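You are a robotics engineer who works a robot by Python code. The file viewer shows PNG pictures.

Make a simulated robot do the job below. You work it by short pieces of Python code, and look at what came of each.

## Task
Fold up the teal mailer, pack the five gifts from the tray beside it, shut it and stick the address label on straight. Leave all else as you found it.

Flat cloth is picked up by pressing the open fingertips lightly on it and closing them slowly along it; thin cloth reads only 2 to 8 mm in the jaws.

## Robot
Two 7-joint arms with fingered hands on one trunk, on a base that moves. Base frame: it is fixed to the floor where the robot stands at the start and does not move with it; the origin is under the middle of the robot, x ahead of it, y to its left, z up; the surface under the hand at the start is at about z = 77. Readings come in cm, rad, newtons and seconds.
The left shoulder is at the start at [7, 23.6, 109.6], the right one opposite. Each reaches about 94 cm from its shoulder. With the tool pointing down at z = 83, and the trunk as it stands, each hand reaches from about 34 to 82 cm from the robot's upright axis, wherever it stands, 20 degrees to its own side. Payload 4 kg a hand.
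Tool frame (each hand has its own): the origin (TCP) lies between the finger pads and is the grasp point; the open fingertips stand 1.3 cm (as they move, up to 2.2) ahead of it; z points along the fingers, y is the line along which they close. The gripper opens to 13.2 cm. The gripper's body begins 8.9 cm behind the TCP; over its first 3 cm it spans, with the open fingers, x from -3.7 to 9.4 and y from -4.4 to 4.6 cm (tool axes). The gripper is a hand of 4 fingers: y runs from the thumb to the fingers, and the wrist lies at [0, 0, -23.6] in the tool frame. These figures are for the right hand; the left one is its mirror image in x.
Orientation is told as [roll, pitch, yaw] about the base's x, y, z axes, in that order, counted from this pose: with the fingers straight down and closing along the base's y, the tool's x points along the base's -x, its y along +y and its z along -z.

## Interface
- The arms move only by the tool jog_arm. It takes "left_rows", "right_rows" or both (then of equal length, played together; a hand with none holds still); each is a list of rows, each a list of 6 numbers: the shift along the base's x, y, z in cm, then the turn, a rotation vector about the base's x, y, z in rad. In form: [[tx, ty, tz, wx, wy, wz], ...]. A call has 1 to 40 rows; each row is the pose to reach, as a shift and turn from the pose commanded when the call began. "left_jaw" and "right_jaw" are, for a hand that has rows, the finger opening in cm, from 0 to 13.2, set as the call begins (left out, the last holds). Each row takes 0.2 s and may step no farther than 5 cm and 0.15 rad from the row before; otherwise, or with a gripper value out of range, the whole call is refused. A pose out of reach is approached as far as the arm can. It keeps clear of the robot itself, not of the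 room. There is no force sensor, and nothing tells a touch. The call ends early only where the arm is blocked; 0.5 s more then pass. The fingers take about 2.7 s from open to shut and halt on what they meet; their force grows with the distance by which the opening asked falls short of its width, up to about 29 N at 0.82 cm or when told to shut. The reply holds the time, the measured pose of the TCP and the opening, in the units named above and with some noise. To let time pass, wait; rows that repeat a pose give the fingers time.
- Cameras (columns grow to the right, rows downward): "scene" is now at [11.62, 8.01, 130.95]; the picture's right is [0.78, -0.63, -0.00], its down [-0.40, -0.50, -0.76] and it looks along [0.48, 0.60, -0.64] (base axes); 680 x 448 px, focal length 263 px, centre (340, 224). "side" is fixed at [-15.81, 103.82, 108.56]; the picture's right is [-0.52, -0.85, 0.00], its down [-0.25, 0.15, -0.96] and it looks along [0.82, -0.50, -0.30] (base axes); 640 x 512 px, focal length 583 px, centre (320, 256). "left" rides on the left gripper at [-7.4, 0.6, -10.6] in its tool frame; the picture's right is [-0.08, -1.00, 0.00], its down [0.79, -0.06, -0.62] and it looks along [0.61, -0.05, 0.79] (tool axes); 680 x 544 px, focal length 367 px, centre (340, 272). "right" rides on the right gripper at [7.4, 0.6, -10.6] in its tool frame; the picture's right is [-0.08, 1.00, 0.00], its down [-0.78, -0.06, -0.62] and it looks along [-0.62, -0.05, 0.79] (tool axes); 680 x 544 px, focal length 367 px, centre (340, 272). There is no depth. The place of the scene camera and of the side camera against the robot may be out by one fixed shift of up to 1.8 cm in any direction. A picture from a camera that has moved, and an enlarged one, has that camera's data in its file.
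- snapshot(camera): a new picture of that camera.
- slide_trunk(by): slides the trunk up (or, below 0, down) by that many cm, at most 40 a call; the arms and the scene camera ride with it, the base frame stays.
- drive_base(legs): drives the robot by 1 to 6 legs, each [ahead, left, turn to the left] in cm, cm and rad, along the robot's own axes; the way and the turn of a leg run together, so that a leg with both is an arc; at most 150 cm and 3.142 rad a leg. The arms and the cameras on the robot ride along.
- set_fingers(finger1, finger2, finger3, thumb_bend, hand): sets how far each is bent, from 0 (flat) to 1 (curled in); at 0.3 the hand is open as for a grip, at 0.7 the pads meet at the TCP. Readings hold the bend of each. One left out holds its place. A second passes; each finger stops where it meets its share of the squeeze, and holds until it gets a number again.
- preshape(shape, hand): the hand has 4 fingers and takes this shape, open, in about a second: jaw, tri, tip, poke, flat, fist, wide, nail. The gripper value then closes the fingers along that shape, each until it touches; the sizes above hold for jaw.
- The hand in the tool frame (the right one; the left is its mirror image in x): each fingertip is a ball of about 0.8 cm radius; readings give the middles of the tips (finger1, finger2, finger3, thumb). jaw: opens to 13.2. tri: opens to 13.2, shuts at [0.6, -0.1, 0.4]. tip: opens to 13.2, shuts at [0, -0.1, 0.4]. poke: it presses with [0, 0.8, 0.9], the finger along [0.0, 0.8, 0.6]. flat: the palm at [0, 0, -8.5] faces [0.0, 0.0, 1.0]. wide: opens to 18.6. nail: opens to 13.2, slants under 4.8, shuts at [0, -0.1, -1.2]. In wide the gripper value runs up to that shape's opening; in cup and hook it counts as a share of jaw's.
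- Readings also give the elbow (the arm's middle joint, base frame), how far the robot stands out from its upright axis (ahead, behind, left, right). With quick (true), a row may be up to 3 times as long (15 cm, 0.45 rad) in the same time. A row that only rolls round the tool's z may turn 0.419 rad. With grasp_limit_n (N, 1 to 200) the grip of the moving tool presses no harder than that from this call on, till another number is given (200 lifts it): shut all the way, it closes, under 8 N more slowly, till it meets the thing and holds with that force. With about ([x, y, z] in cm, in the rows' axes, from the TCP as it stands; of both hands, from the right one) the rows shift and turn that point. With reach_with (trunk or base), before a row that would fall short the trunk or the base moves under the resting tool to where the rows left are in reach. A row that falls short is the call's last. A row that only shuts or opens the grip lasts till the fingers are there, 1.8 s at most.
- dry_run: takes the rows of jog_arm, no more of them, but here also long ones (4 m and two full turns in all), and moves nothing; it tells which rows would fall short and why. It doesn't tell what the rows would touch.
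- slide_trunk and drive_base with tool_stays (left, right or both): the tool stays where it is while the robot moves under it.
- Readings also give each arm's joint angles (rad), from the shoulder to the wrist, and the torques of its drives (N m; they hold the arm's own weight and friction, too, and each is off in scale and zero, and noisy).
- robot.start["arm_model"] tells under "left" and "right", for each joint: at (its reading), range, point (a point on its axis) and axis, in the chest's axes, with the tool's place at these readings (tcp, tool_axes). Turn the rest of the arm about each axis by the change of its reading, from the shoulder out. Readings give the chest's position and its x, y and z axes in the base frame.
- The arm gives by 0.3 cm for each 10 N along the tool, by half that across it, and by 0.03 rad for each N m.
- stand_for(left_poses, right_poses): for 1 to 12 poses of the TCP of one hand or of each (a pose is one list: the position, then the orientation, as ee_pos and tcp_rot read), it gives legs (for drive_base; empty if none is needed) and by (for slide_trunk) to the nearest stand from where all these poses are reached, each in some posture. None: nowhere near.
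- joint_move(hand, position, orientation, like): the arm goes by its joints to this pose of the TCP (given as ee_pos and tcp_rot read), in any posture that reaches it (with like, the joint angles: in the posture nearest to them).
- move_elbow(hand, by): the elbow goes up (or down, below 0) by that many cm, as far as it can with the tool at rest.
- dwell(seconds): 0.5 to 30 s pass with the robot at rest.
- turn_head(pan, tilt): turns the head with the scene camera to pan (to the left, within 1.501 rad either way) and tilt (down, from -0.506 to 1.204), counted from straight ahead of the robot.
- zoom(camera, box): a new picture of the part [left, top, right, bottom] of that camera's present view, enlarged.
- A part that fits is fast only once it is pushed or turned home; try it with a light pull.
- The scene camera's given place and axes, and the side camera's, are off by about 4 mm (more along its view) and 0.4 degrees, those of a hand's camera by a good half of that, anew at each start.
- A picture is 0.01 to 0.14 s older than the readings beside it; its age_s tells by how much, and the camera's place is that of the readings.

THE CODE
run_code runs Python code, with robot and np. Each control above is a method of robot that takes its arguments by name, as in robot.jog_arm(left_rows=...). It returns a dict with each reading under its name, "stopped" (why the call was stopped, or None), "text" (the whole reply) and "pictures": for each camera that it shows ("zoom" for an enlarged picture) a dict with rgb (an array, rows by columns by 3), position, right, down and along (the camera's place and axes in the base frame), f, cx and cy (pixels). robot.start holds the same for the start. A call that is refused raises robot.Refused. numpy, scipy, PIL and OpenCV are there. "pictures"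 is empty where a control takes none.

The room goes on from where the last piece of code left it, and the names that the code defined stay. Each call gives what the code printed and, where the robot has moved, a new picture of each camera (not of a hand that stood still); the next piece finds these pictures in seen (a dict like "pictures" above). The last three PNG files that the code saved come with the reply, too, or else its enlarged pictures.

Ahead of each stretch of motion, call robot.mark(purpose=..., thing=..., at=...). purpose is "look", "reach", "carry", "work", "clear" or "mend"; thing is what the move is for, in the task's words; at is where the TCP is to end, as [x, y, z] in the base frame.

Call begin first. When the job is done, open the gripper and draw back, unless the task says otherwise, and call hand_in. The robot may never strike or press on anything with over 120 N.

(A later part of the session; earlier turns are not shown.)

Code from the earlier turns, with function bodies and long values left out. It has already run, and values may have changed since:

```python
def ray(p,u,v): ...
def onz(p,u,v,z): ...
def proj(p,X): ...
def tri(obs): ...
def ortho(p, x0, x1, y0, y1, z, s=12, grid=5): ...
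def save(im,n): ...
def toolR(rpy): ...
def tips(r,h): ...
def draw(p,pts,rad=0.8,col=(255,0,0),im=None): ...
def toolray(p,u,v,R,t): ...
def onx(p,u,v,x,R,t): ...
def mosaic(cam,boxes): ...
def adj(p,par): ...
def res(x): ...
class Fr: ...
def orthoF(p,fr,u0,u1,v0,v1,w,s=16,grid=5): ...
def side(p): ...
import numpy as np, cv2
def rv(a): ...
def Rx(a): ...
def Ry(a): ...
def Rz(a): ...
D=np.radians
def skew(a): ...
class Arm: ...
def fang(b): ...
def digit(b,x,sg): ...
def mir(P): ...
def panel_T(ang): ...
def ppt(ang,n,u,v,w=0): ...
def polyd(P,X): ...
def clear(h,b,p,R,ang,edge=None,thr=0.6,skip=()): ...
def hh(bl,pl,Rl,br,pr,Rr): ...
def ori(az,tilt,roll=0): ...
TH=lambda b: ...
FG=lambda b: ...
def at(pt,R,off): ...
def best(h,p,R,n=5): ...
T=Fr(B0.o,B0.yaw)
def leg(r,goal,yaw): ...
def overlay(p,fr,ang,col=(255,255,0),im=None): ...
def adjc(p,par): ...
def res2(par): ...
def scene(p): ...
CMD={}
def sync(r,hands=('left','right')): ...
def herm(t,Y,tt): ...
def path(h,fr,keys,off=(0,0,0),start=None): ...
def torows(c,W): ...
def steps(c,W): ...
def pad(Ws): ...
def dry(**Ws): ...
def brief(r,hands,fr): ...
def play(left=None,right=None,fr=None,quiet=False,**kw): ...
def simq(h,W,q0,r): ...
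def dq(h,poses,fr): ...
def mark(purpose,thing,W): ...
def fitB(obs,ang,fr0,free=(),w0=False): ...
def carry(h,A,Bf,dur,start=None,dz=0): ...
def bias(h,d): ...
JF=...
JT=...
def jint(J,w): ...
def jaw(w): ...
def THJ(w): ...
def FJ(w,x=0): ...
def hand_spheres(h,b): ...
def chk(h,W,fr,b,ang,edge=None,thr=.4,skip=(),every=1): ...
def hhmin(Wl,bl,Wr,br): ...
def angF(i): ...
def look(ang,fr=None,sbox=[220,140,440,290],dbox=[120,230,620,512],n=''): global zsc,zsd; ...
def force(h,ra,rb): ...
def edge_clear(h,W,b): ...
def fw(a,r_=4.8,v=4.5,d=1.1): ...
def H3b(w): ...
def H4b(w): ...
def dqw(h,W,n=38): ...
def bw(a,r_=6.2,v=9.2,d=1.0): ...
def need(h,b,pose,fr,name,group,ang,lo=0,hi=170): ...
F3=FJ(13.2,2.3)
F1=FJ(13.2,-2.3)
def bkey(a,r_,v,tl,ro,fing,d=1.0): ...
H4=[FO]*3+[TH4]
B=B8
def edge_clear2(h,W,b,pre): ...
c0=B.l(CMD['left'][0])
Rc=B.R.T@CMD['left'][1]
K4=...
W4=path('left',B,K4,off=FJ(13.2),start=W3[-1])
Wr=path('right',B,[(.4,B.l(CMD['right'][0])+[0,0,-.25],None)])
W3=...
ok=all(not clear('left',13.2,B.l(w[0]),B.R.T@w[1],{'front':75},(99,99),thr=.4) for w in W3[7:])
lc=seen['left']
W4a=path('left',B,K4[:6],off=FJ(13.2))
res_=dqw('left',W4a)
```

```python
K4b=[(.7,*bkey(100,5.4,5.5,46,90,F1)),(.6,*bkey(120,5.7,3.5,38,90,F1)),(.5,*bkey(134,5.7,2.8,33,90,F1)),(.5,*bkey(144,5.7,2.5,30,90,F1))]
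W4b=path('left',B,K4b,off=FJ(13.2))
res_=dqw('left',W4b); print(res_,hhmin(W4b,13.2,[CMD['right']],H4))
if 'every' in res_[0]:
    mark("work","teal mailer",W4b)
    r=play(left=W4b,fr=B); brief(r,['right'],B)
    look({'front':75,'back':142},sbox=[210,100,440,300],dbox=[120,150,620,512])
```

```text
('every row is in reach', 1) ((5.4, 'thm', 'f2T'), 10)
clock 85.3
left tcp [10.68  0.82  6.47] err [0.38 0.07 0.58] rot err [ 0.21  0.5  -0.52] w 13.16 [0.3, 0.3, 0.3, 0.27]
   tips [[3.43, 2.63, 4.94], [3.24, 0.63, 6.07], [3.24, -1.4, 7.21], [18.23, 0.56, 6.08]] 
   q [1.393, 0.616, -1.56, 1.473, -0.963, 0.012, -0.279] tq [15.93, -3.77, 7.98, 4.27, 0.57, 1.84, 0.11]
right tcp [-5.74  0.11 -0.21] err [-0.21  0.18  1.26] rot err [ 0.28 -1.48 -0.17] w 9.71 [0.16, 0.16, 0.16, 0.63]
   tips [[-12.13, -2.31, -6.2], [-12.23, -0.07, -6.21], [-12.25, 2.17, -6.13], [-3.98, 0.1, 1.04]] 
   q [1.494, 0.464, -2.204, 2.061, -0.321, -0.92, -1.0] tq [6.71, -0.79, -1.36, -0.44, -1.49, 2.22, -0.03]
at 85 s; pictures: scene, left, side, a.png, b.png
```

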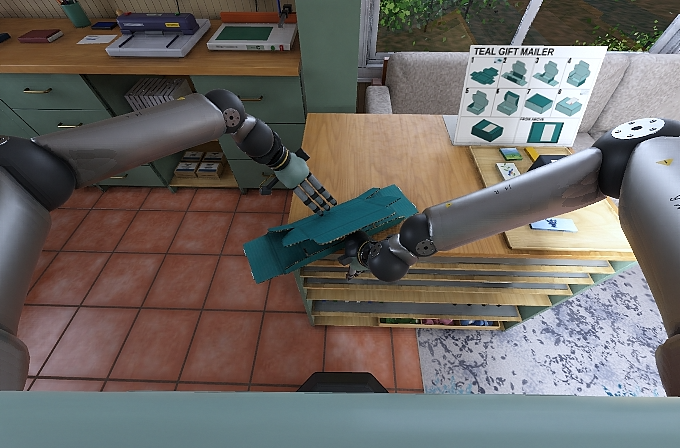

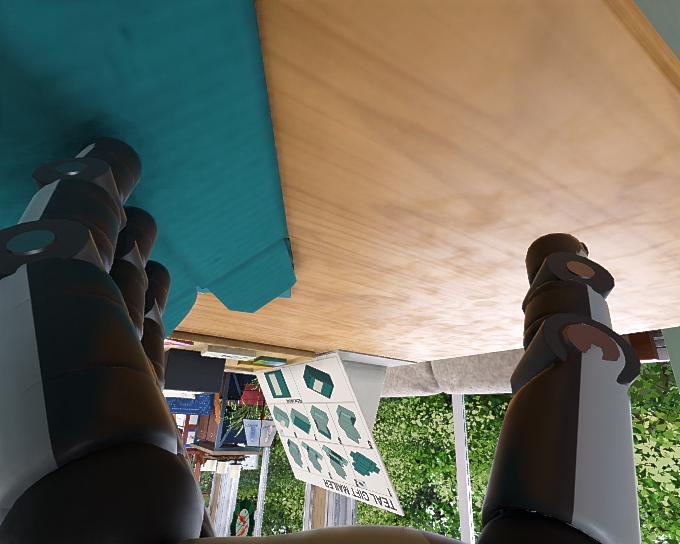

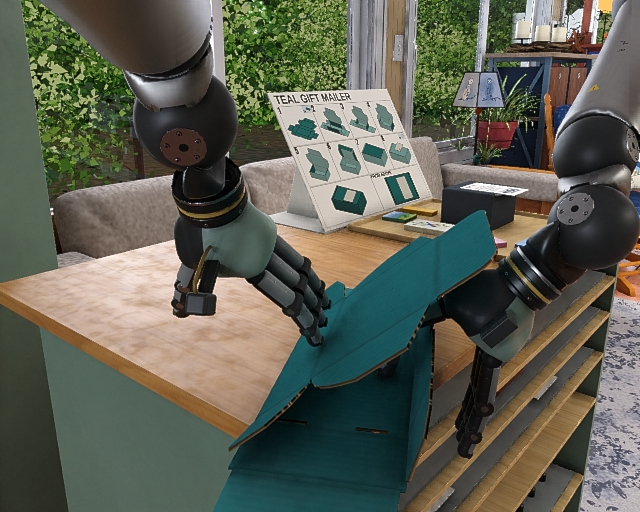

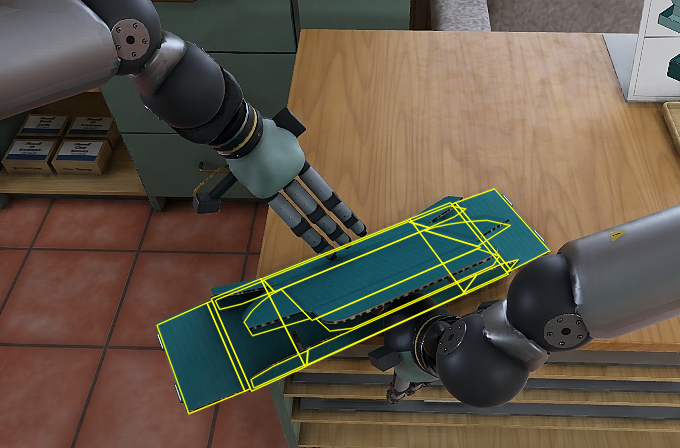

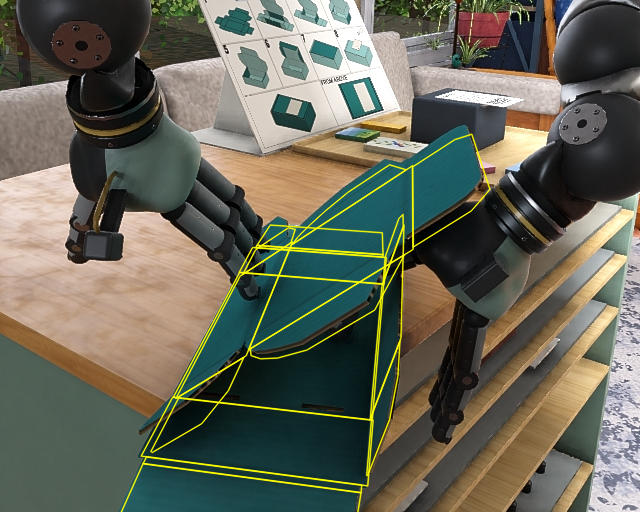

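```python
sd=side(seen['side'])
zl_=side(robot.zoom(camera="side",box=[200,290,420,466])['pictures']['zoom']); save(overlay(zl_,B,{'front':75,'back':138,'eBL':-25,'eBR':-25}),'c.png')
mark("work","teal mailer",[CMD['left']])
r=robot.dwell(seconds=2.0); brief(r,['left'],B)
Wl=path('left',B,[(.5,*bkey(120,5.7,3.5,33,90,F1)),(.5,*bkey(95,5.7,5,35,90,F1)),(.5,*bkey(72,5.7,7,38,90,F1)),(.8,(13.5,13,5.5),ori(-90,38,90))],off=FJ(13.2))
chk('left',Wl[6:],B,13.2,{'front':75,'back':72},(99,99),thr=.6); print(dqw('left',Wl),edge_clear('left',Wl,13.2))
mark("clear","teal mailer",Wl)
r=play(left=Wl,fr=B)
look({'front':75,'back':75},sbox=[210,100,440,300],dbox=[120,100,620,512])
```

```text
left tcp [10.69  0.79  6.45] err [0.39 0.03 0.56] rot err [ 0.32  0.5  -0.63] w 13.19 [0.3, 0.3, 0.3, 0.27]
   tips [[3.28, 2.66, 4.95], [3.25, 0.61, 6.05], [3.24, -1.42, 7.19], [18.24, 0.51, 6.06]] 
   q [1.395, 0.616, -1.56, 1.473, -0.963, 0.012, -0.279] tq [15.21, -3.08, 8.45, 4.84, 0.84, 1.8, 0.26]
left 0 {'back': ('f1d', -0.59), 'lid': ('f2m', -1.15), 'tuck': ('palm', 0.19), 'dL': ('palm', -0.74)}
left 1 {'back': ('f2T', 0.37), 'lid': ('f3d', -0.82), 'dL': ('f2m', 0.05)}
left 2 {'lid': ('f3d', 0.52)}
('every row is in reach', 1) (3.91, 'f1T', 0)
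clock 90.3
left tcp [20.71 13.48  5.91] err [-0.21  0.17  0.02] rot err [ 0.3  -0.05  0.03] w 13.2 [0.3, 0.3, 0.3, 0.26]
   tips [[13.3, 15.03, 4.11], [13.28, 13.15, 5.48], [13.28, 11.3, 6.89], [28.27, 13.24, 5.62]] 
   q [1.344, 0.873, -1.559, 1.318, -0.841, 0.293, -0.599] tq [19.56, 1.46, 10.71, 2.11, 1.0, 0.45, 0.02]
at 90 s; pictures: scene, left, side, c.png, a.png, b.png
```

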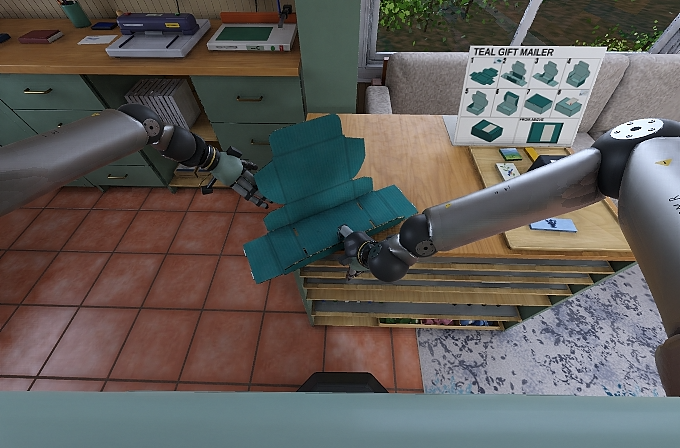

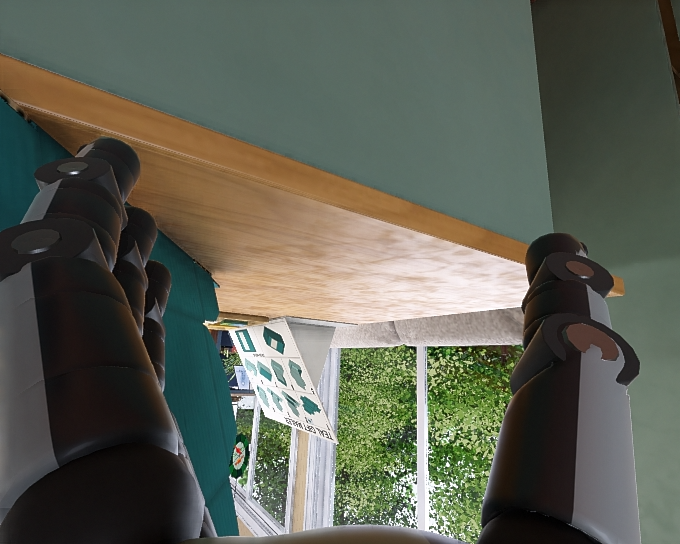

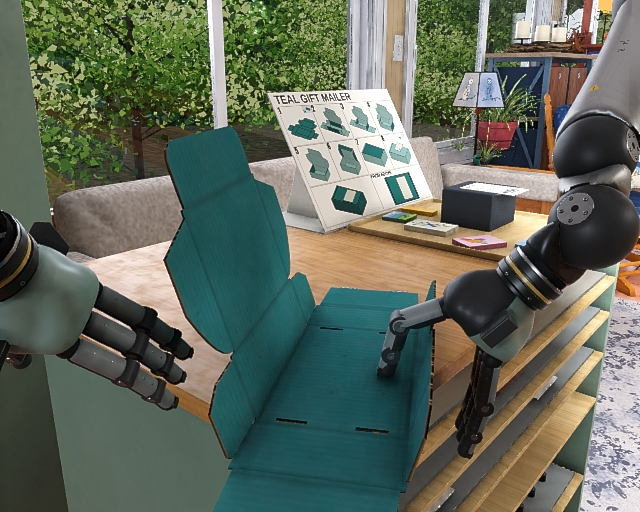

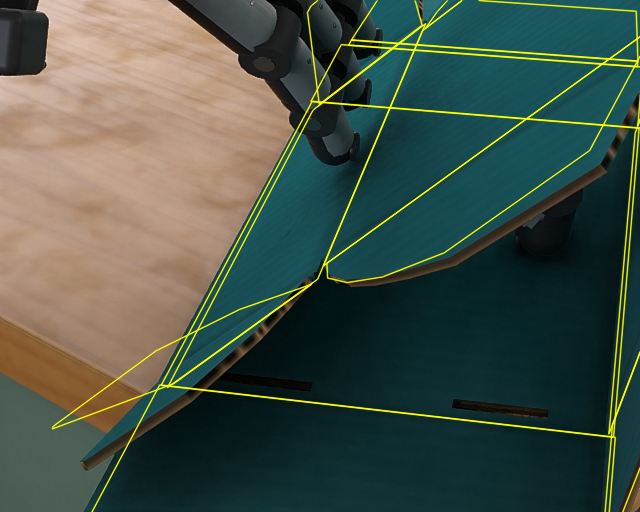

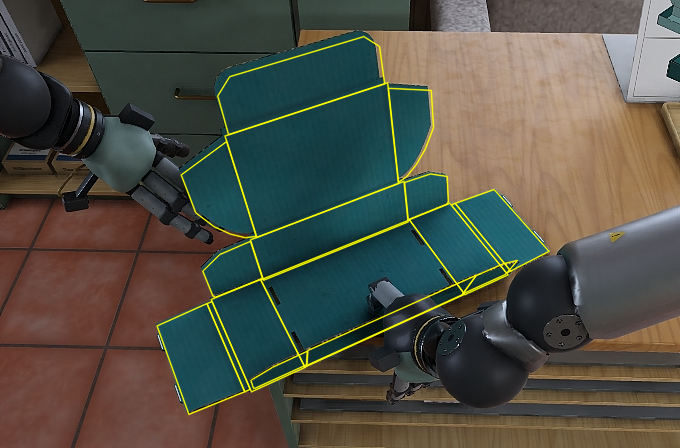

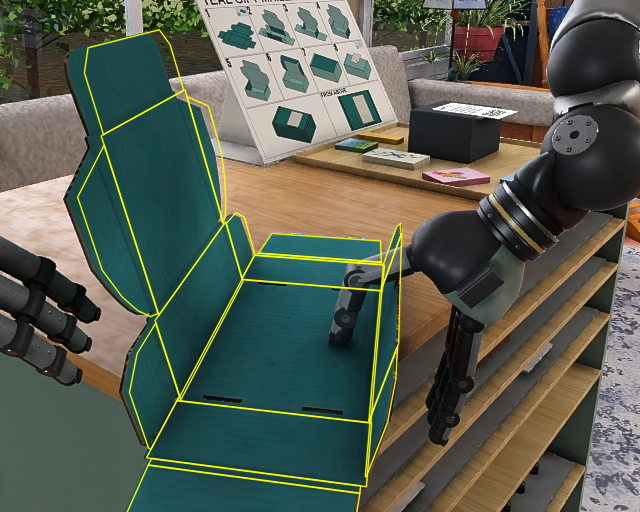

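```python
ANG={'front':75,'back':73,'lid':-1}
Re=Rz(D(-7))@ori(180,0); print(Re@np.array([2.3,10.2,0]),Re@np.array([0,-10.2,0]))
if abs((Re@np.array([2.3,20.4,0]))[1])>1: Re=Rz(D(7))@ori(180,0); sg=1
else: sg=-1
Wl=path('left',B,[(1.0,(17,23,7),ori(-90,28,90)),(1.8,(0,23,8),Re)])
chk('left',Wl,B,13.2,ANG,(99,99),thr=1.2); res_=dqw('left',Wl); print(res_,steps(CMD['left'],Wl))
if 'every' in res_[0]:
    mark("reach","teal mailer",Wl)
    r=play(left=Wl,fr=B)
    r=robot.preshape(shape='wide',hand='left'); print(r['left_fingertips'],r['left_width'],r['left_bend'])
```

```text
[-10.4   -1.04   0.  ] [10.12 -1.24  0.  ]
('every row is in reach', 1) (np.float64(2.76), 0.075)
clock 93.9
left tcp [ 0.18 22.93  8.02] err [ 0.18 -0.07  0.02] rot err [-0.03  0.23 -0.16] w 13.2 [0.3, 0.3, 0.3, 0.26]
   tips [[-6.89, 26.17, 7.58], [-7.2, 23.86, 7.52], [-7.49, 21.56, 7.5], [7.68, 21.98, 7.61]] 
   q [1.78, 0.827, -1.95, 2.082, -1.306, 0.016, 0.019] tq [15.42, -0.9, 9.26, 0.88, 0.02, -0.01, -0.15]
[[-2.35, 10.16, -1.17], [0.03, 10.11, -1.22], [2.29, 10.14, -1.22], [-0.06, -10.12, -1.52]] 18.44 [0.02, 0.03, 0.03, 0.0]
at 95 s; pictures: scene, left, side
```

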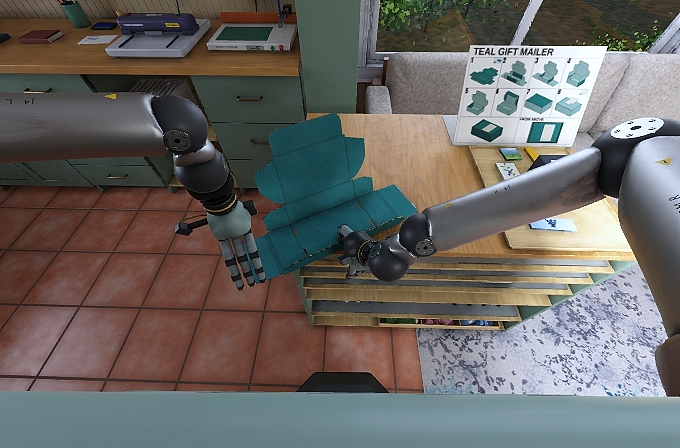

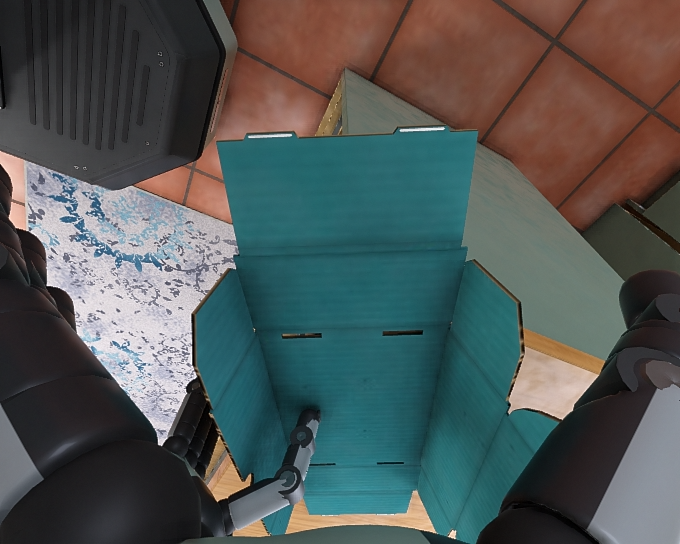

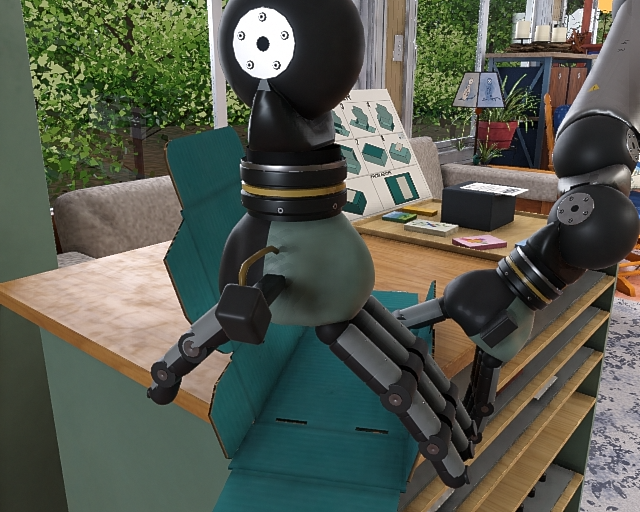

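```python
lc=seen['left']
B9,A9=fitB([(lc,217,141,'iL',(-6.3,24.25,.15)),(lc,478,130,'iL',(6.3,24.25,.15)),(lc,302,335,'base',(-3.62,10.15,.15)),(lc,403,333,'base',(3.62,10.15,.15)),(lc,391,463,'base',(3.62,-10.15,.15)),
 (lc,193,314,'eFL',(-11.6,16.95,0)),(lc,194,361,'eFL',(-12.95,14.45,0)),(lc,521,303,'eBL',(11.6,16.95,0)),(lc,523,352,'eBL',(12.95,14.45,0)),(lc,508,402,'back',(13.2,10.55,0))],ANG,B,free=('front','back','eFL','eBL'))
save(overlay(lc,B9,A9),'a.png')
JW=[0,4,13.2,18.5]
JF=np.concatenate([JF[:3],[[(3,-9.3),(6.8,-5.7),(8.9,-3.2),(10.13,-1.2)]]]); JT=np.concatenate([JT[:3],[[(-3.1,-9.3),(-7.1,-5.9),(-9.2,-3.5),(-10.12,-1.5)]]])
def earneed(h,w,pose,fr,ang,s_):
    n='L' if s_>0 else 'R'
    return [need(h,w,pose,fr,e+n,(e+n,),ang,lo=-10,hi=160) for e in('eF','eB')]
B=B9; ANG={'front':74,'back':73,'lid':-1}
oE=np.array([1.15,0,0])
def Rear(y): return Rz(D(y))@ori(180,0)
Wa=path('left',B,[(.9,(0,17.2,6.2),Rear(-7)),(.6,(0,15.3,4.2),Rear(-7))],off=oE)
chk('left',Wa,B,18.5,ANG,(99,99),thr=.8)
Wb=path('left',B,[(1.4,(0,15.0,4.1),Rear(-9)),(1.0,(0,13.6,4.1),Rear(-14)),(1.8,(0,7.8,4.1),Rear(-15))],off=oE,start=Wa[-1])
wf=lambda i:max(7,18.5-4.9*.2*(i+1))
for i,w in enumerate(Wb):
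    e=earneed('left',wf(i),w,B,ANG,1)
    print(i,round(wf(i),1),e,clear('left',wf(i),B.l(w[0]),B.R.T@w[1],ANG,(99,99),thr=.8,skip=('eFL','eBL')))
print(dqw('left',Wa+Wb),hhmin(Wb,7,[CMD['right']],H4))
```

```text
fit [-19.57   7.85   0.  ] 28.48 {'front': 74.2, 'back': 71.2, 'lid': -1, 'eFL': -1.9, 'eBL': -2.7} res [0.17 0.14 0.09 0.06 0.1  0.12 0.05 0.12 0.02 0.19]
left 6 {'eBL': ('thd', 0.58), 'eFL': ('f3d', 0.48)}
left 7 {'eBL': ('thd', 0.49), 'eFL': ('f3d', 0.38)}
0 17.5 [(np.float64(2.0), 'eFL', 'f3d', [-13.5, 15.2]), (np.float64(0.0), 'eBL', 'thd', [13.3, 15.3])] {}
1 16.5 [(np.float64(16.0), 'eFL', 'f3d', [-13.8, 15.1]), (np.float64(8.0), 'eBL', 'thd', [13.4, 15.3])] {}
2 15.6 [(np.float64(24.0), 'eFL', 'f3d', [-13.4, 15.1]), (np.float64(19.0), 'eBL', 'thd', [13.6, 15.3])] {}
3 14.6 [(np.float64(29.0), 'eFL', 'f3d', [-13.1, 15.0]), (np.float64(26.0), 'eBL', 'thd', [13.1, 15.2])] {}
4 13.6 [(np.float64(33.0), 'eFL', 'f3d', [-12.7, 15.0]), (np.float64(30.0), 'eBL', 'thd', [12.7, 15.2])] {}
5 12.6 [(np.float64(36.0), 'eFL', 'f3d', [-12.5, 15.1]), (np.float64(33.0), 'eBL', 'thd', [12.5, 15.2])] {}
6 11.6 [(np.float64(40.0), 'eFL', 'f3d', [-12.4, 15.1]), (np.float64(37.0), 'eBL', 'thd', [12.4, 15.3])] {}
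7 10.7 [(np.float64(44.0), 'eFL', 'f3d', [-12.3, 15.2]), (np.float64(42.0), 'eBL', 'thd', [12.3, 15.2])] {}
8 9.7 [(np.float64(49.0), 'eFL', 'f3d', [-12.2, 15.2]), (np.float64(47.0), 'eBL', 'thd', [12.2, 15.1])] {}
9 8.7 [(np.float64(54.0), 'eFL', 'f3d', [-12.1, 15.2]), (np.float64(54.0), 'eBL', 'thd', [12.1, 15.0])] {}
10 7.7 [(np.float64(59.0), 'eFL', 'f3d', [-11.9, 15.1]), (np.float64(60.0), 'eBL', 'thd', [12.0, 14.9])] {}
11 7 [(np.float64(65.0), 'eFL', 'f3d', [-11.9, 15.0]), (np.float64(66.0), 'eBL', 'thd', [12.0, 14.8])] {}
12 7 [(np.float64(71.0), 'eFL', 'f3d', [-11.9, 14.7]), (np.float64(73.0), 'eBL', 'thd', [12.0, 14.4])] {}
13 7 [(np.float64(80.0), 'eFL', 'f3d', [-11.9, 14.3]), (np.float64(84.0), 'eBL', 'thd', [12.0, 14.0])] {}
14 7 [(np.float64(93.0), 'eFL', 'f3d', [-11.9, 14.0]), (np.float64(98.0), 'eBL', 'thd', [12.0, 13.7])] {}
15 7 [(np.float64(108.0), 'eFL', 'f3d', [-11.9, 13.8]), (np.float64(114.0), 'eBL', 'thd', [12.0, 13.6])] {}
16 7 [(np.float64(122.0), 'eFL', 'f3d', [-11.9, 13.8]), (np.float64(128.0), 'eBL', 'thd', [12.0, 13.7])] {}
17 7 [(np.float64(132.0), 'eFL', 'f3d', [-11.9, 14.1]), (np.float64(138.0), 'eBL', 'thd', [12.0, 14.0])] {}
18 7 [(np.float64(139.0), 'eFL', 'f3d', [-11.9, 14.4]), (np.float64(145.0), 'eBL', 'thd', [12.0, 14.4])] {}
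19 7 [(np.float64(143.0), 'eFL', 'f3d', [-11.9, 14.6]), (np.float64(148.0), 'eBL', 'thd', [12.0, 14.7])] {}
20 7 [(np.float64(145.0), 'eFL', 'f3d', [-11.9, 14.7]), (np.float64(149.0), 'eBL', 'thd', [12.0, 14.8])] {}
('every row is in reach', 1) ((5.7, 'palm', 'f3m'), 20)
at 95 s; pictures: scene, side, a.png
```

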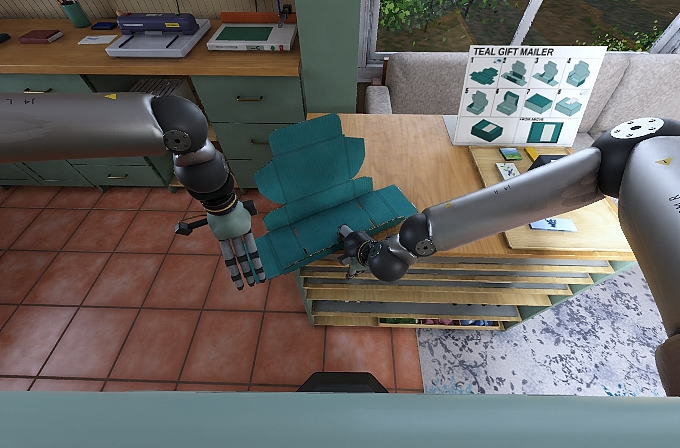

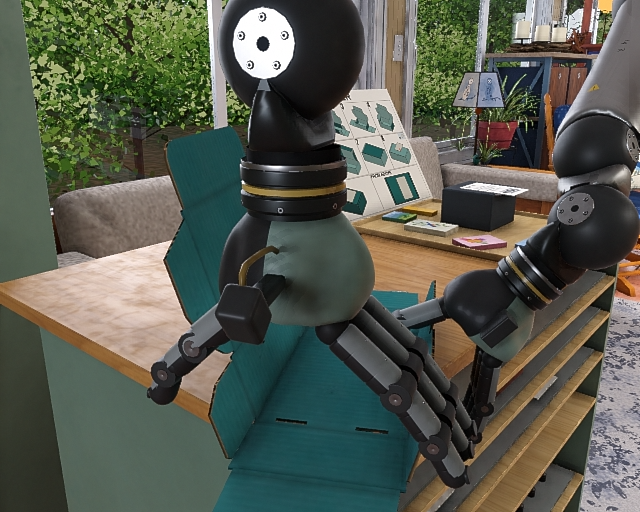

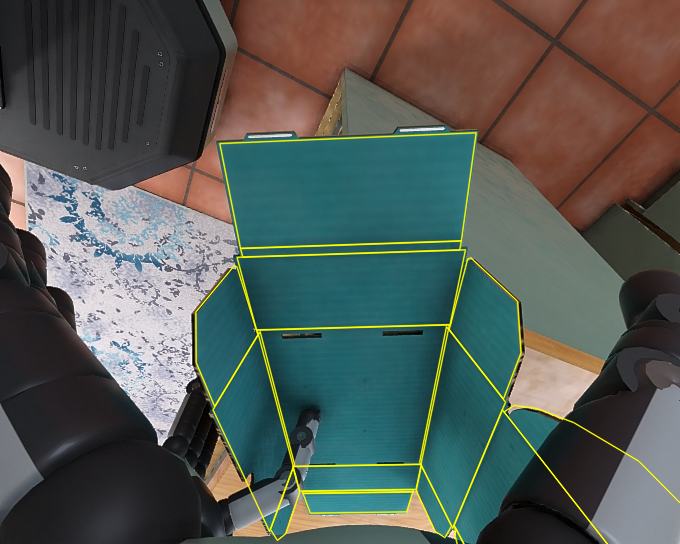

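```python
Wa=path('left',B,[(.9,(0,17.2,6.0),Rear(-7)),(.6,(0,15.2,3.9),Rear(-7))],off=oE)
mark("reach","teal mailer",Wa)
r=play(left=Wa,fr=B,quiet=True)
Wb=path('left',B,[(1.4,(0,14.9,3.7),Rear(-9)),(1.0,(0,13.6,3.9),Rear(-14)),(1.8,(0,7.9,4.0),Rear(-15))],off=oE)
mark("work","teal mailer",Wb)
r=play(left=Wb,fr=B,left_jaw=7.0)
look({**ANG,'eFL':135,'eBL':135},sbox=[210,100,440,300],dbox=[120,200,620,512])
```

```text
clock 102.0
left tcp [0.06 9.04 4.06] err [-0.23  0.03  0.06] rot err [0.34 0.15 0.03] w 5.38 [0.64, 0.63, 0.33, 0.54]
   tips [[-1.08, 11.76, 3.6], [-1.9, 9.55, 3.61], [-7.21, 8.56, 3.71], [3.53, 8.12, 3.75]] 
   q [1.714, 0.396, -1.997, 1.707, -1.19, 0.084, -0.054] tq [20.75, 0.11, 10.38, -0.56, 0.46, -1.2, 0.1]
at 102 s; pictures: scene, left, side, a.png, b.png
```

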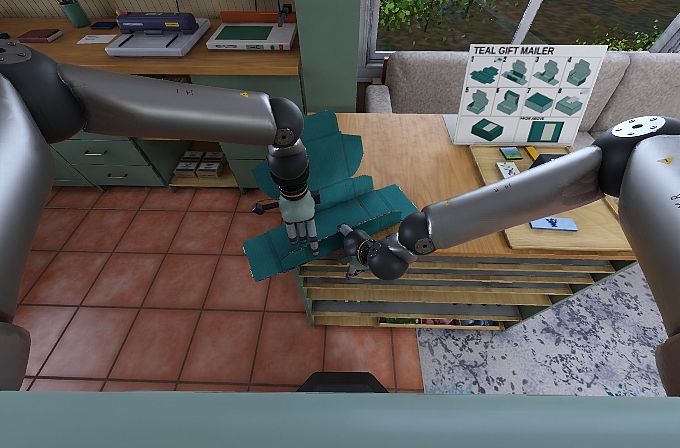

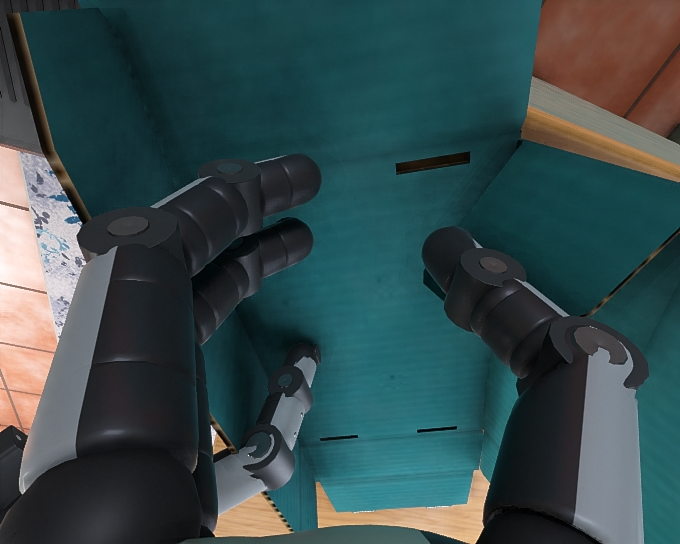

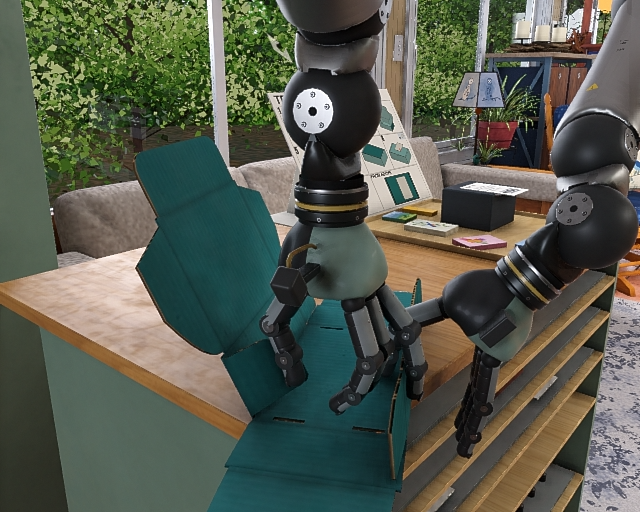

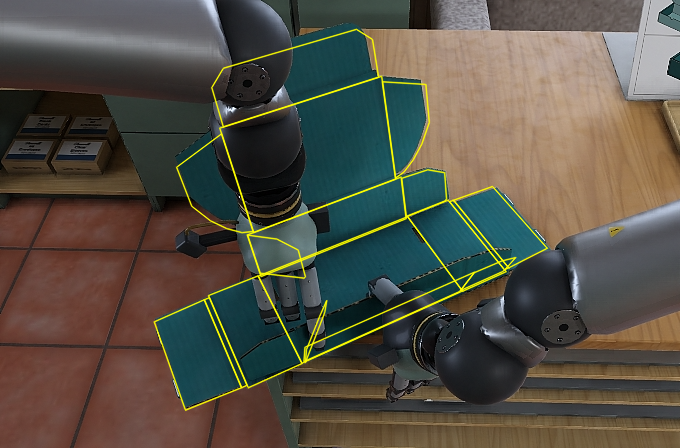

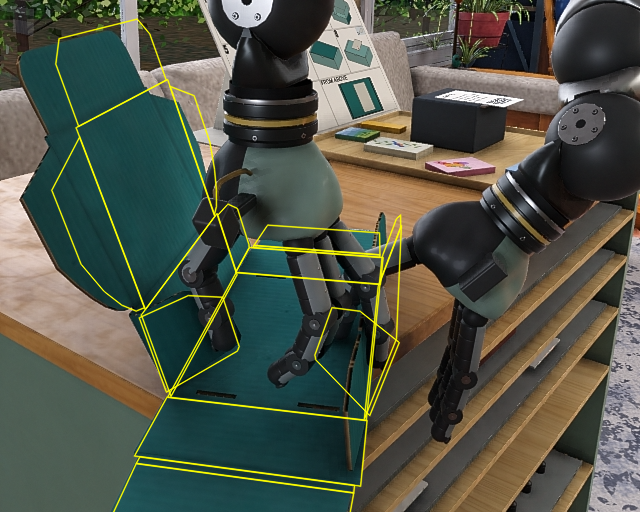

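```python
tp=np.array(r['left_fingertips']); print(tp)
f3=tp[2]
def Rear(y,tl=0): return Rx(-D(tl))@Rz(D(y))@ori(180,0)
print(Rear(0,20)[:,2])
cur=[jint(JF,1.7),jint(JF,2),jint(JF,12.5),jint(JT,5.6)]
Wl=path('left',B,[(1.0,(-8.3,12.5,3.8),Rear(-8,6)),(.9,(-9.0,15.4,3.9),Rear(0,15))],off=f3)
chk('left',Wl,B,cur,{'front':80,'back':70,'eBL':72},(99,99),thr=.4); print(dqw('left',Wl))
mark("mend","teal mailer",Wl)
r=play(left=Wl,fr=B); print(r['left_fingertips'])
look({**ANG,'eFL':0,'eBL':60},sbox=[210,100,440,300],dbox=[120,200,620,512])
```

```text
[[-2.33  1.81  0.48]
 [ 0.02  2.03  0.46]
 [ 2.34  6.9   0.37]
 [ 0.   -3.59  0.3 ]]
[ 0.   -0.34 -0.94]
left 0 {'front': ('f3T', -0.69)}
left 1 {'front': ('f3T', -0.94), 'eFL': ('f3d', -0.19)}
left 2 {'front': ('f3d', -0.89), 'eBL': ('thd', 0.02), 'eFL': ('f3d', -0.96)}
left 3 {'front': ('f3d', 0.03), 'eBL': ('thd', -1.29), 'eFL': ('f3d', -1.29)}
left 4 {'eBL': ('thd', -0.17), 'eFL': ('f3d', -1.05)}
left 5 {'eFL': ('f3d', -0.84)}
left 6 {'eFL': ('f3d', -0.63)}
left 7 {'eFL': ('f3d', -0.3)}
left 8 {'eFL': ('f3d', -0.06)}
left 9 {'eFL': ('f3d', -0.02)}
('every row is in reach', 1)
clock 104.5
left tcp [-2.19 16.92  3.61] err [-0.09 -0.84 -0.04] rot err [-0.41  0.22  0.67] w 7.16 [0.49, 0.53, 0.4, 0.49]
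   tips [[-6.52, 18.9, 2.56], [-5.72, 16.76, 3.18], [-7.96, 14.48, 3.74], [2.19, 16.89, 3.35]] 
   q [1.655, 0.883, -1.972, 2.115, -0.983, -0.154, 0.087] tq [13.99, 4.24, 3.55, 0.15, -5.88, -0.94, -0.87]
[[-2.24, 4.3, 0.49], [-0.01, 3.53, 0.46], [2.31, 5.79, 0.52], [0.01, -4.38, 0.25]]
at 105 s; pictures: scene, right, left, side, a.png, b.png
```

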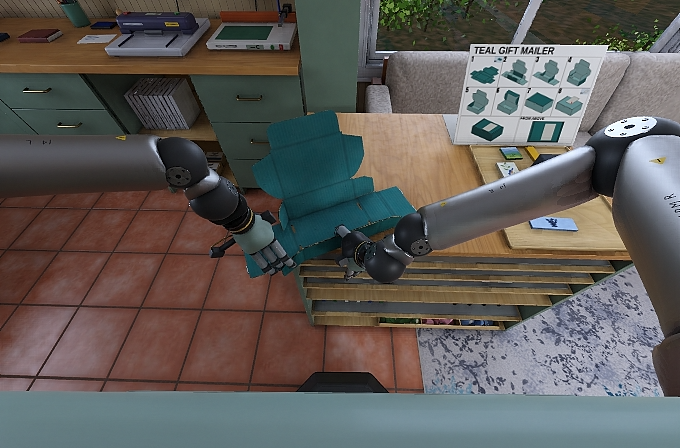

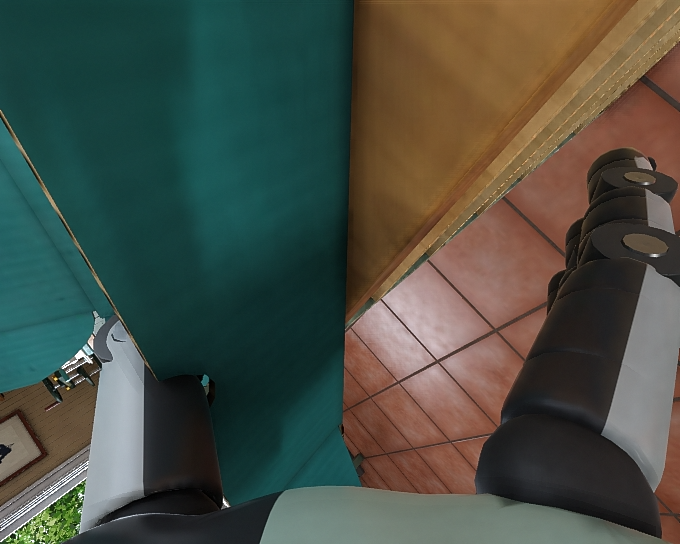

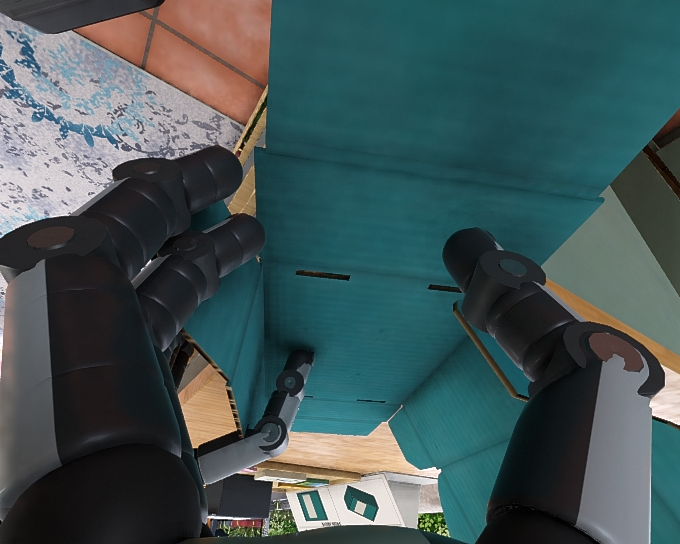

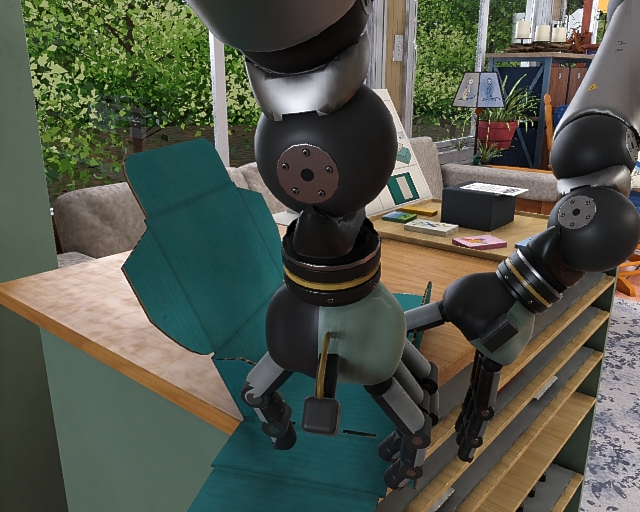

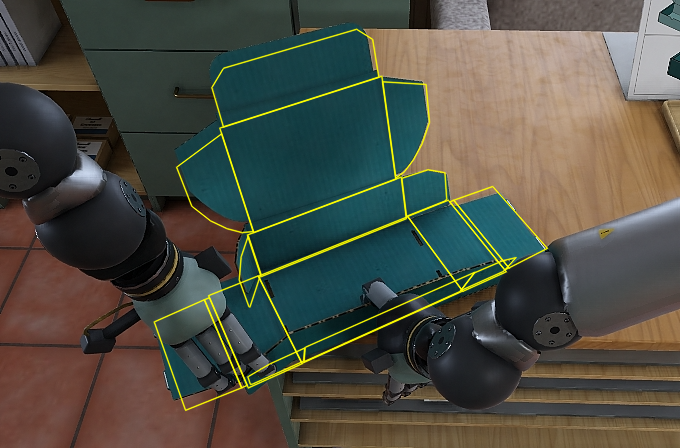

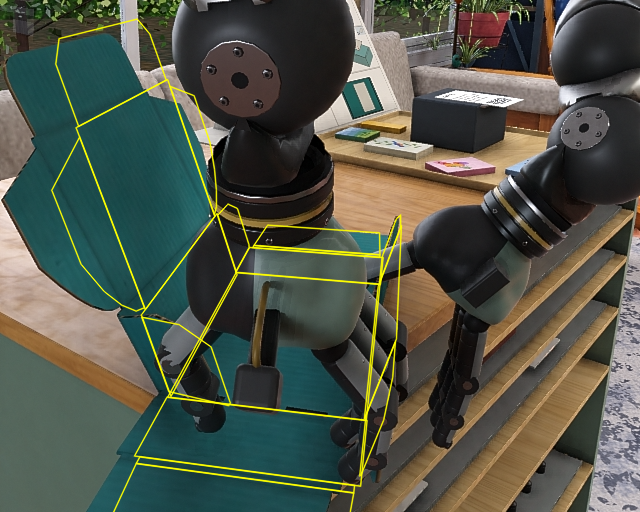

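```python
brief(r,['right'],B)
za=robot.zoom(camera="left",box=[90,120,390,460])['pictures']['zoom']
zb=robot.zoom(camera="side",box=[340,340,480,512])['pictures']['zoom']
zc_=robot.zoom(camera="scene",box=[240,215,360,294])['pictures']['zoom']
```

```text
right tcp [-5.86  0.6  -0.27] err [0.03 0.77 1.2 ] rot err [-0.52 -1.22  0.41] w 9.98 [0.16, 0.16, 0.16, 0.62]
   tips [[-12.24, -1.99, -6.19], [-12.37, 0.25, -6.24], [-12.41, 2.49, -6.19], [-3.7, 0.71, 1.07]] 
   q [1.492, 0.442, -2.189, 2.061, -0.37, -0.932, -0.969] tq [8.77, 7.4, -4.92, -5.68, -3.47, -0.31, 0.63]
at 105 s; pictures: 204_zoom.png, 205_zoom.png, 206_zoom.png
```

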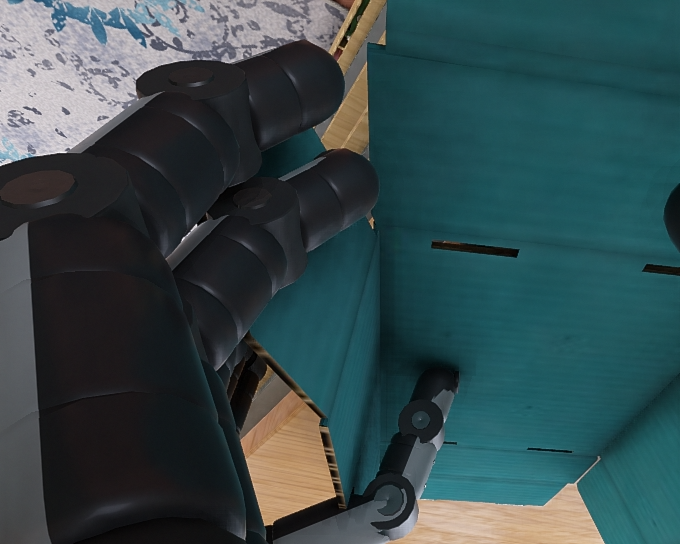

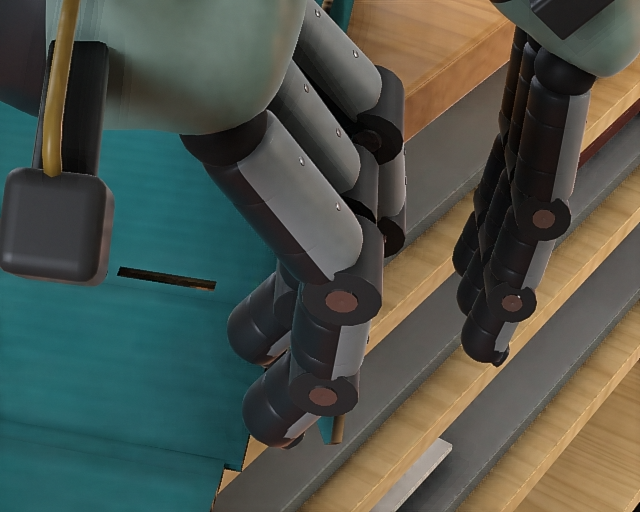

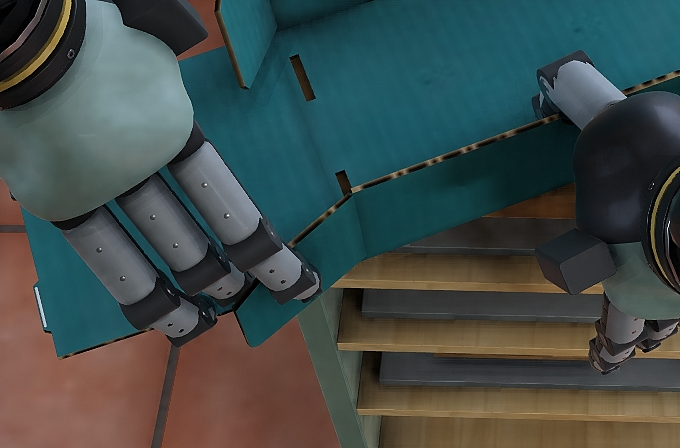

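```python
robot.mark(purpose="mend",thing="teal mailer",at=[float(v) for v in CMD['left'][0]])
r=robot.set_fingers(hand='left',finger1=.62,finger2=.62,finger3=.26)
brief(r,['left','right'],B); print(r['left_fingertips'])
za=robot.snapshot(camera="left")['pictures']['left']
zb=side(robot.zoom(camera="side",box=[100,120,600,512])['pictures']['zoom'])
zc_=scene(robot.zoom(camera="scene",box=[230,170,430,302])['pictures']['zoom'])
save(za['rgb'],'a.png');save(zb['rgb'],'b.png');save(zc_['rgb'],'c.png')
```

```text
left tcp [-2.06 17.75  3.52] err [ 0.04 -0.01 -0.13] rot err [-0.01  0.   -0.19] w 5.48 [0.62, 0.54, 0.29, 0.49]
   tips [[-4.11, 19.89, 2.41], [-5.53, 17.6, 3.11], [-9.65, 15.42, 3.77], [2.32, 17.66, 3.28]] 
   q [1.656, 0.895, -1.977, 2.115, -0.988, -0.15, 0.058] tq [14.77, -1.25, 9.79, 1.94, 0.77, 0.02, 0.03]
right tcp [-5.89  0.36 -0.25] err [-0.01  0.53  1.22] rot err [-0.36 -1.16  0.12] w 9.95 [0.16, 0.16, 0.16, 0.62]
   tips [[-12.3, -2.18, -6.17], [-12.41, 0.06, -6.21], [-12.45, 2.3, -6.15], [-3.83, 0.43, 1.07]] 
   q [1.496, 0.45, -2.194, 2.061, -0.356, -0.925, -0.976] tq [8.22, 3.79, -3.47, -2.84, -2.51, 0.91, 0.29]
[[-2.35, 2.06, 0.52], [0.04, 3.47, 0.44], [2.33, 7.58, 0.37], [0.01, -4.38, 0.25]]
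at 107 s; pictures: scene, left, side, a.png, b.png, c.png
```

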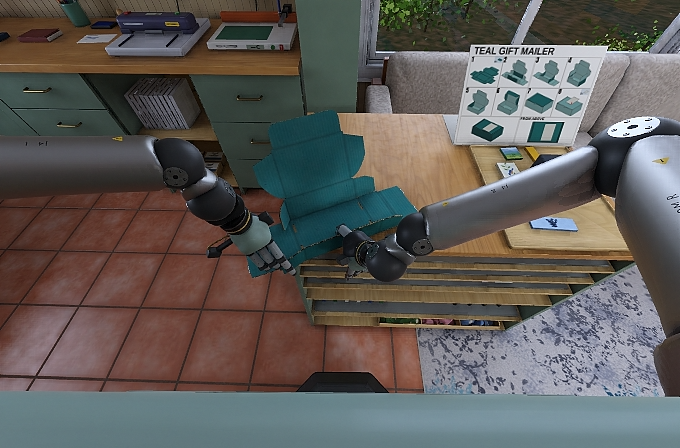

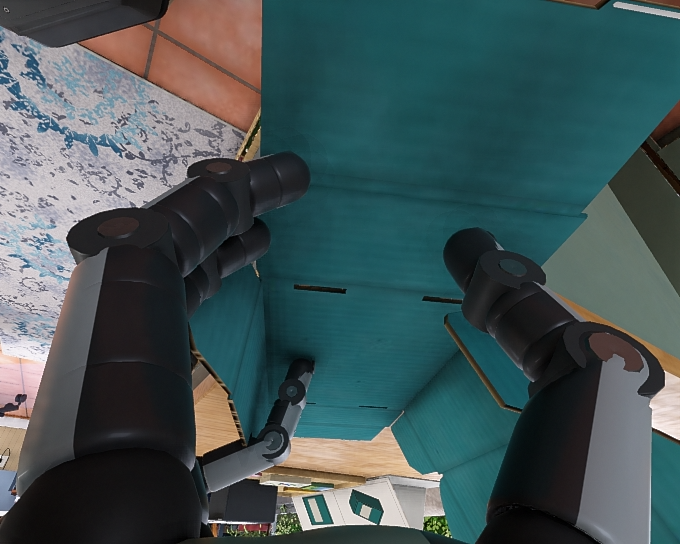

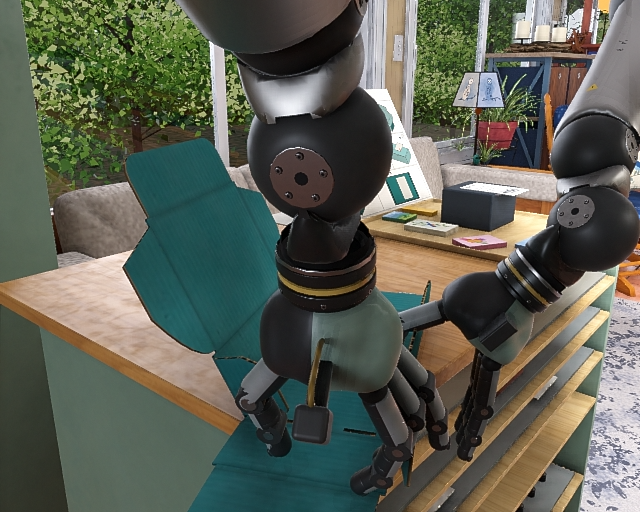

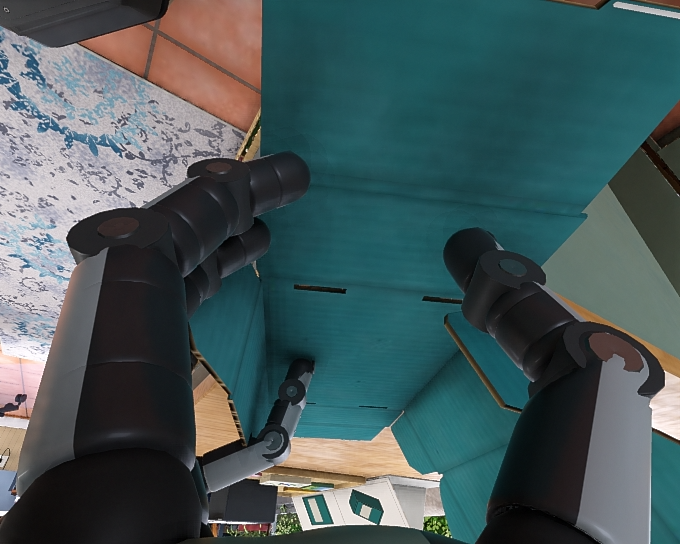

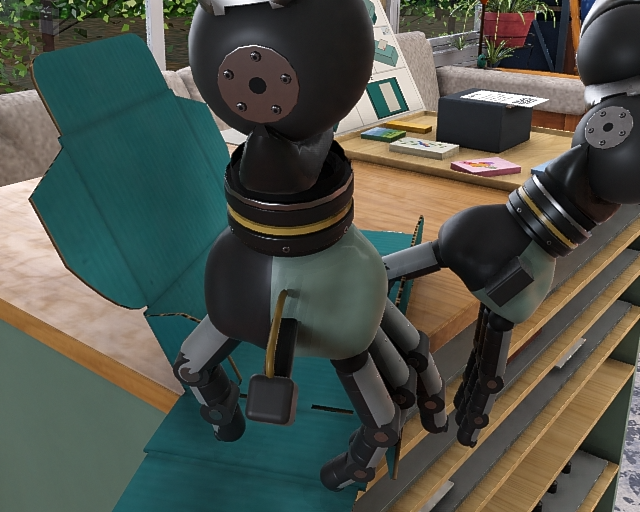

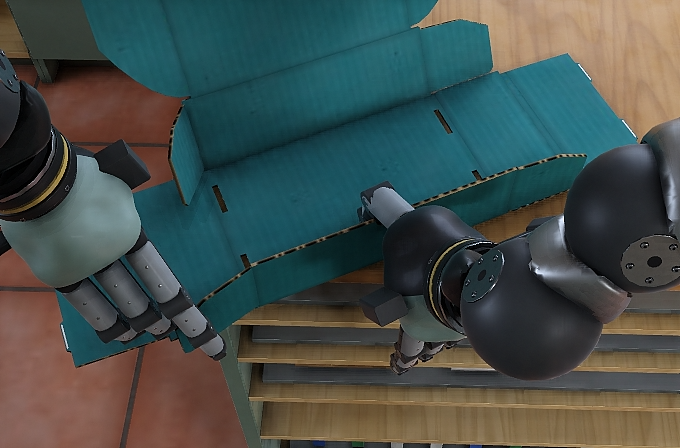

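```python
lc=za
B10,A10=fitB([(zc_,76,366,'iL',(-6.3,24.25,.15)),(zc_,568,54,'iR',(6.3,-24.25,.15)),(zc_,220,199,'base',(3.62,10.15,.15)),(zc_,443,121,'base',(3.62,-10.15,.15)),(lc,320,290,'base',(-3.62,10.15,.15)),(lc,373,407,'base',(3.62,-10.15,.15)),(lc,586,215,'oL',(6.95,17.3,.15)),
 (zc_,186,97,'back',(13.35,10.5,0)),(zc_,419,27,'back',(13.35,-10.5,0)),(zb,146,308,'back',(13.35,10.5,0)),
 (zc_,170,132,'eBL',(12.95,14.45,0)),(zc_,169,162,'eBL',(11.6,16.95,0)),(zc_,187,204,'eBL',(7.4,16.95,0)),(lc,446,318,'eBL',(7.4,16.95,0)),(lc,504,407,'eBL',(11.6,16.95,0)),
 (zc_,251,265,'front',(-13.35,10.5,0)),(zc_,480,180,'front',(-13.35,-10.5,0)),(zc_,586,155,'eFR',(-11.6,-16.95,0)),(lc,229,392,'front',(-13.35,10.5,0)),(lc,193,344,'eFL',(-12.95,14.45,0)),(zb,396,477,'eFL',(-7.4,16.95,0)),
 (zb,30,201,'dL',(24.15,15.3,0)),(zb,66,265,'dL',(19.3,15.3,0)),(zb,62,137,'lid',(26.75,9.7,0)),(zc_,487,24,'eBR',(11.6,-16.95,0))],{**ANG,'eBL':60,'eFL':-20},B,free=('front','back','eFL','eBL','lid','eFR','eBR'))
save(overlay(zc_,B10,A10),'a.png');save(overlay(zb,B10,A10),'b.png')
print(B10.l(tips(r,'left')),B10.l(tips(r,'right')))
```

```text
fit [-19.46   8.27   0.  ] 24.15 {'front': 88.4, 'back': 64.5, 'lid': 1.0, 'eBL': 67.3, 'eFL': -20.3, 'eFR': -1.6, 'eBR': -2.2} res [0.35 0.25 0.23 0.22 0.2  0.3  0.27 0.53 0.17 0.56 0.3  0.2  0.26 0.31 0.42 0.36 2.54 0.31 0.32 0.01 0.49 0.31 0.06 0.11 0.22]
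[[ -5.88  19.18   2.41]
 [ -7.12  16.8    3.11]
 [-11.06  14.31   3.77]
 [  0.71  17.44   3.28]] [[-12.37  -3.44  -6.17]
 [-12.65  -1.22  -6.21]
 [-12.86   1.01  -6.15]
 [ -4.12  -0.2    1.07]]
at 107 s; pictures: a.png, b.png
```

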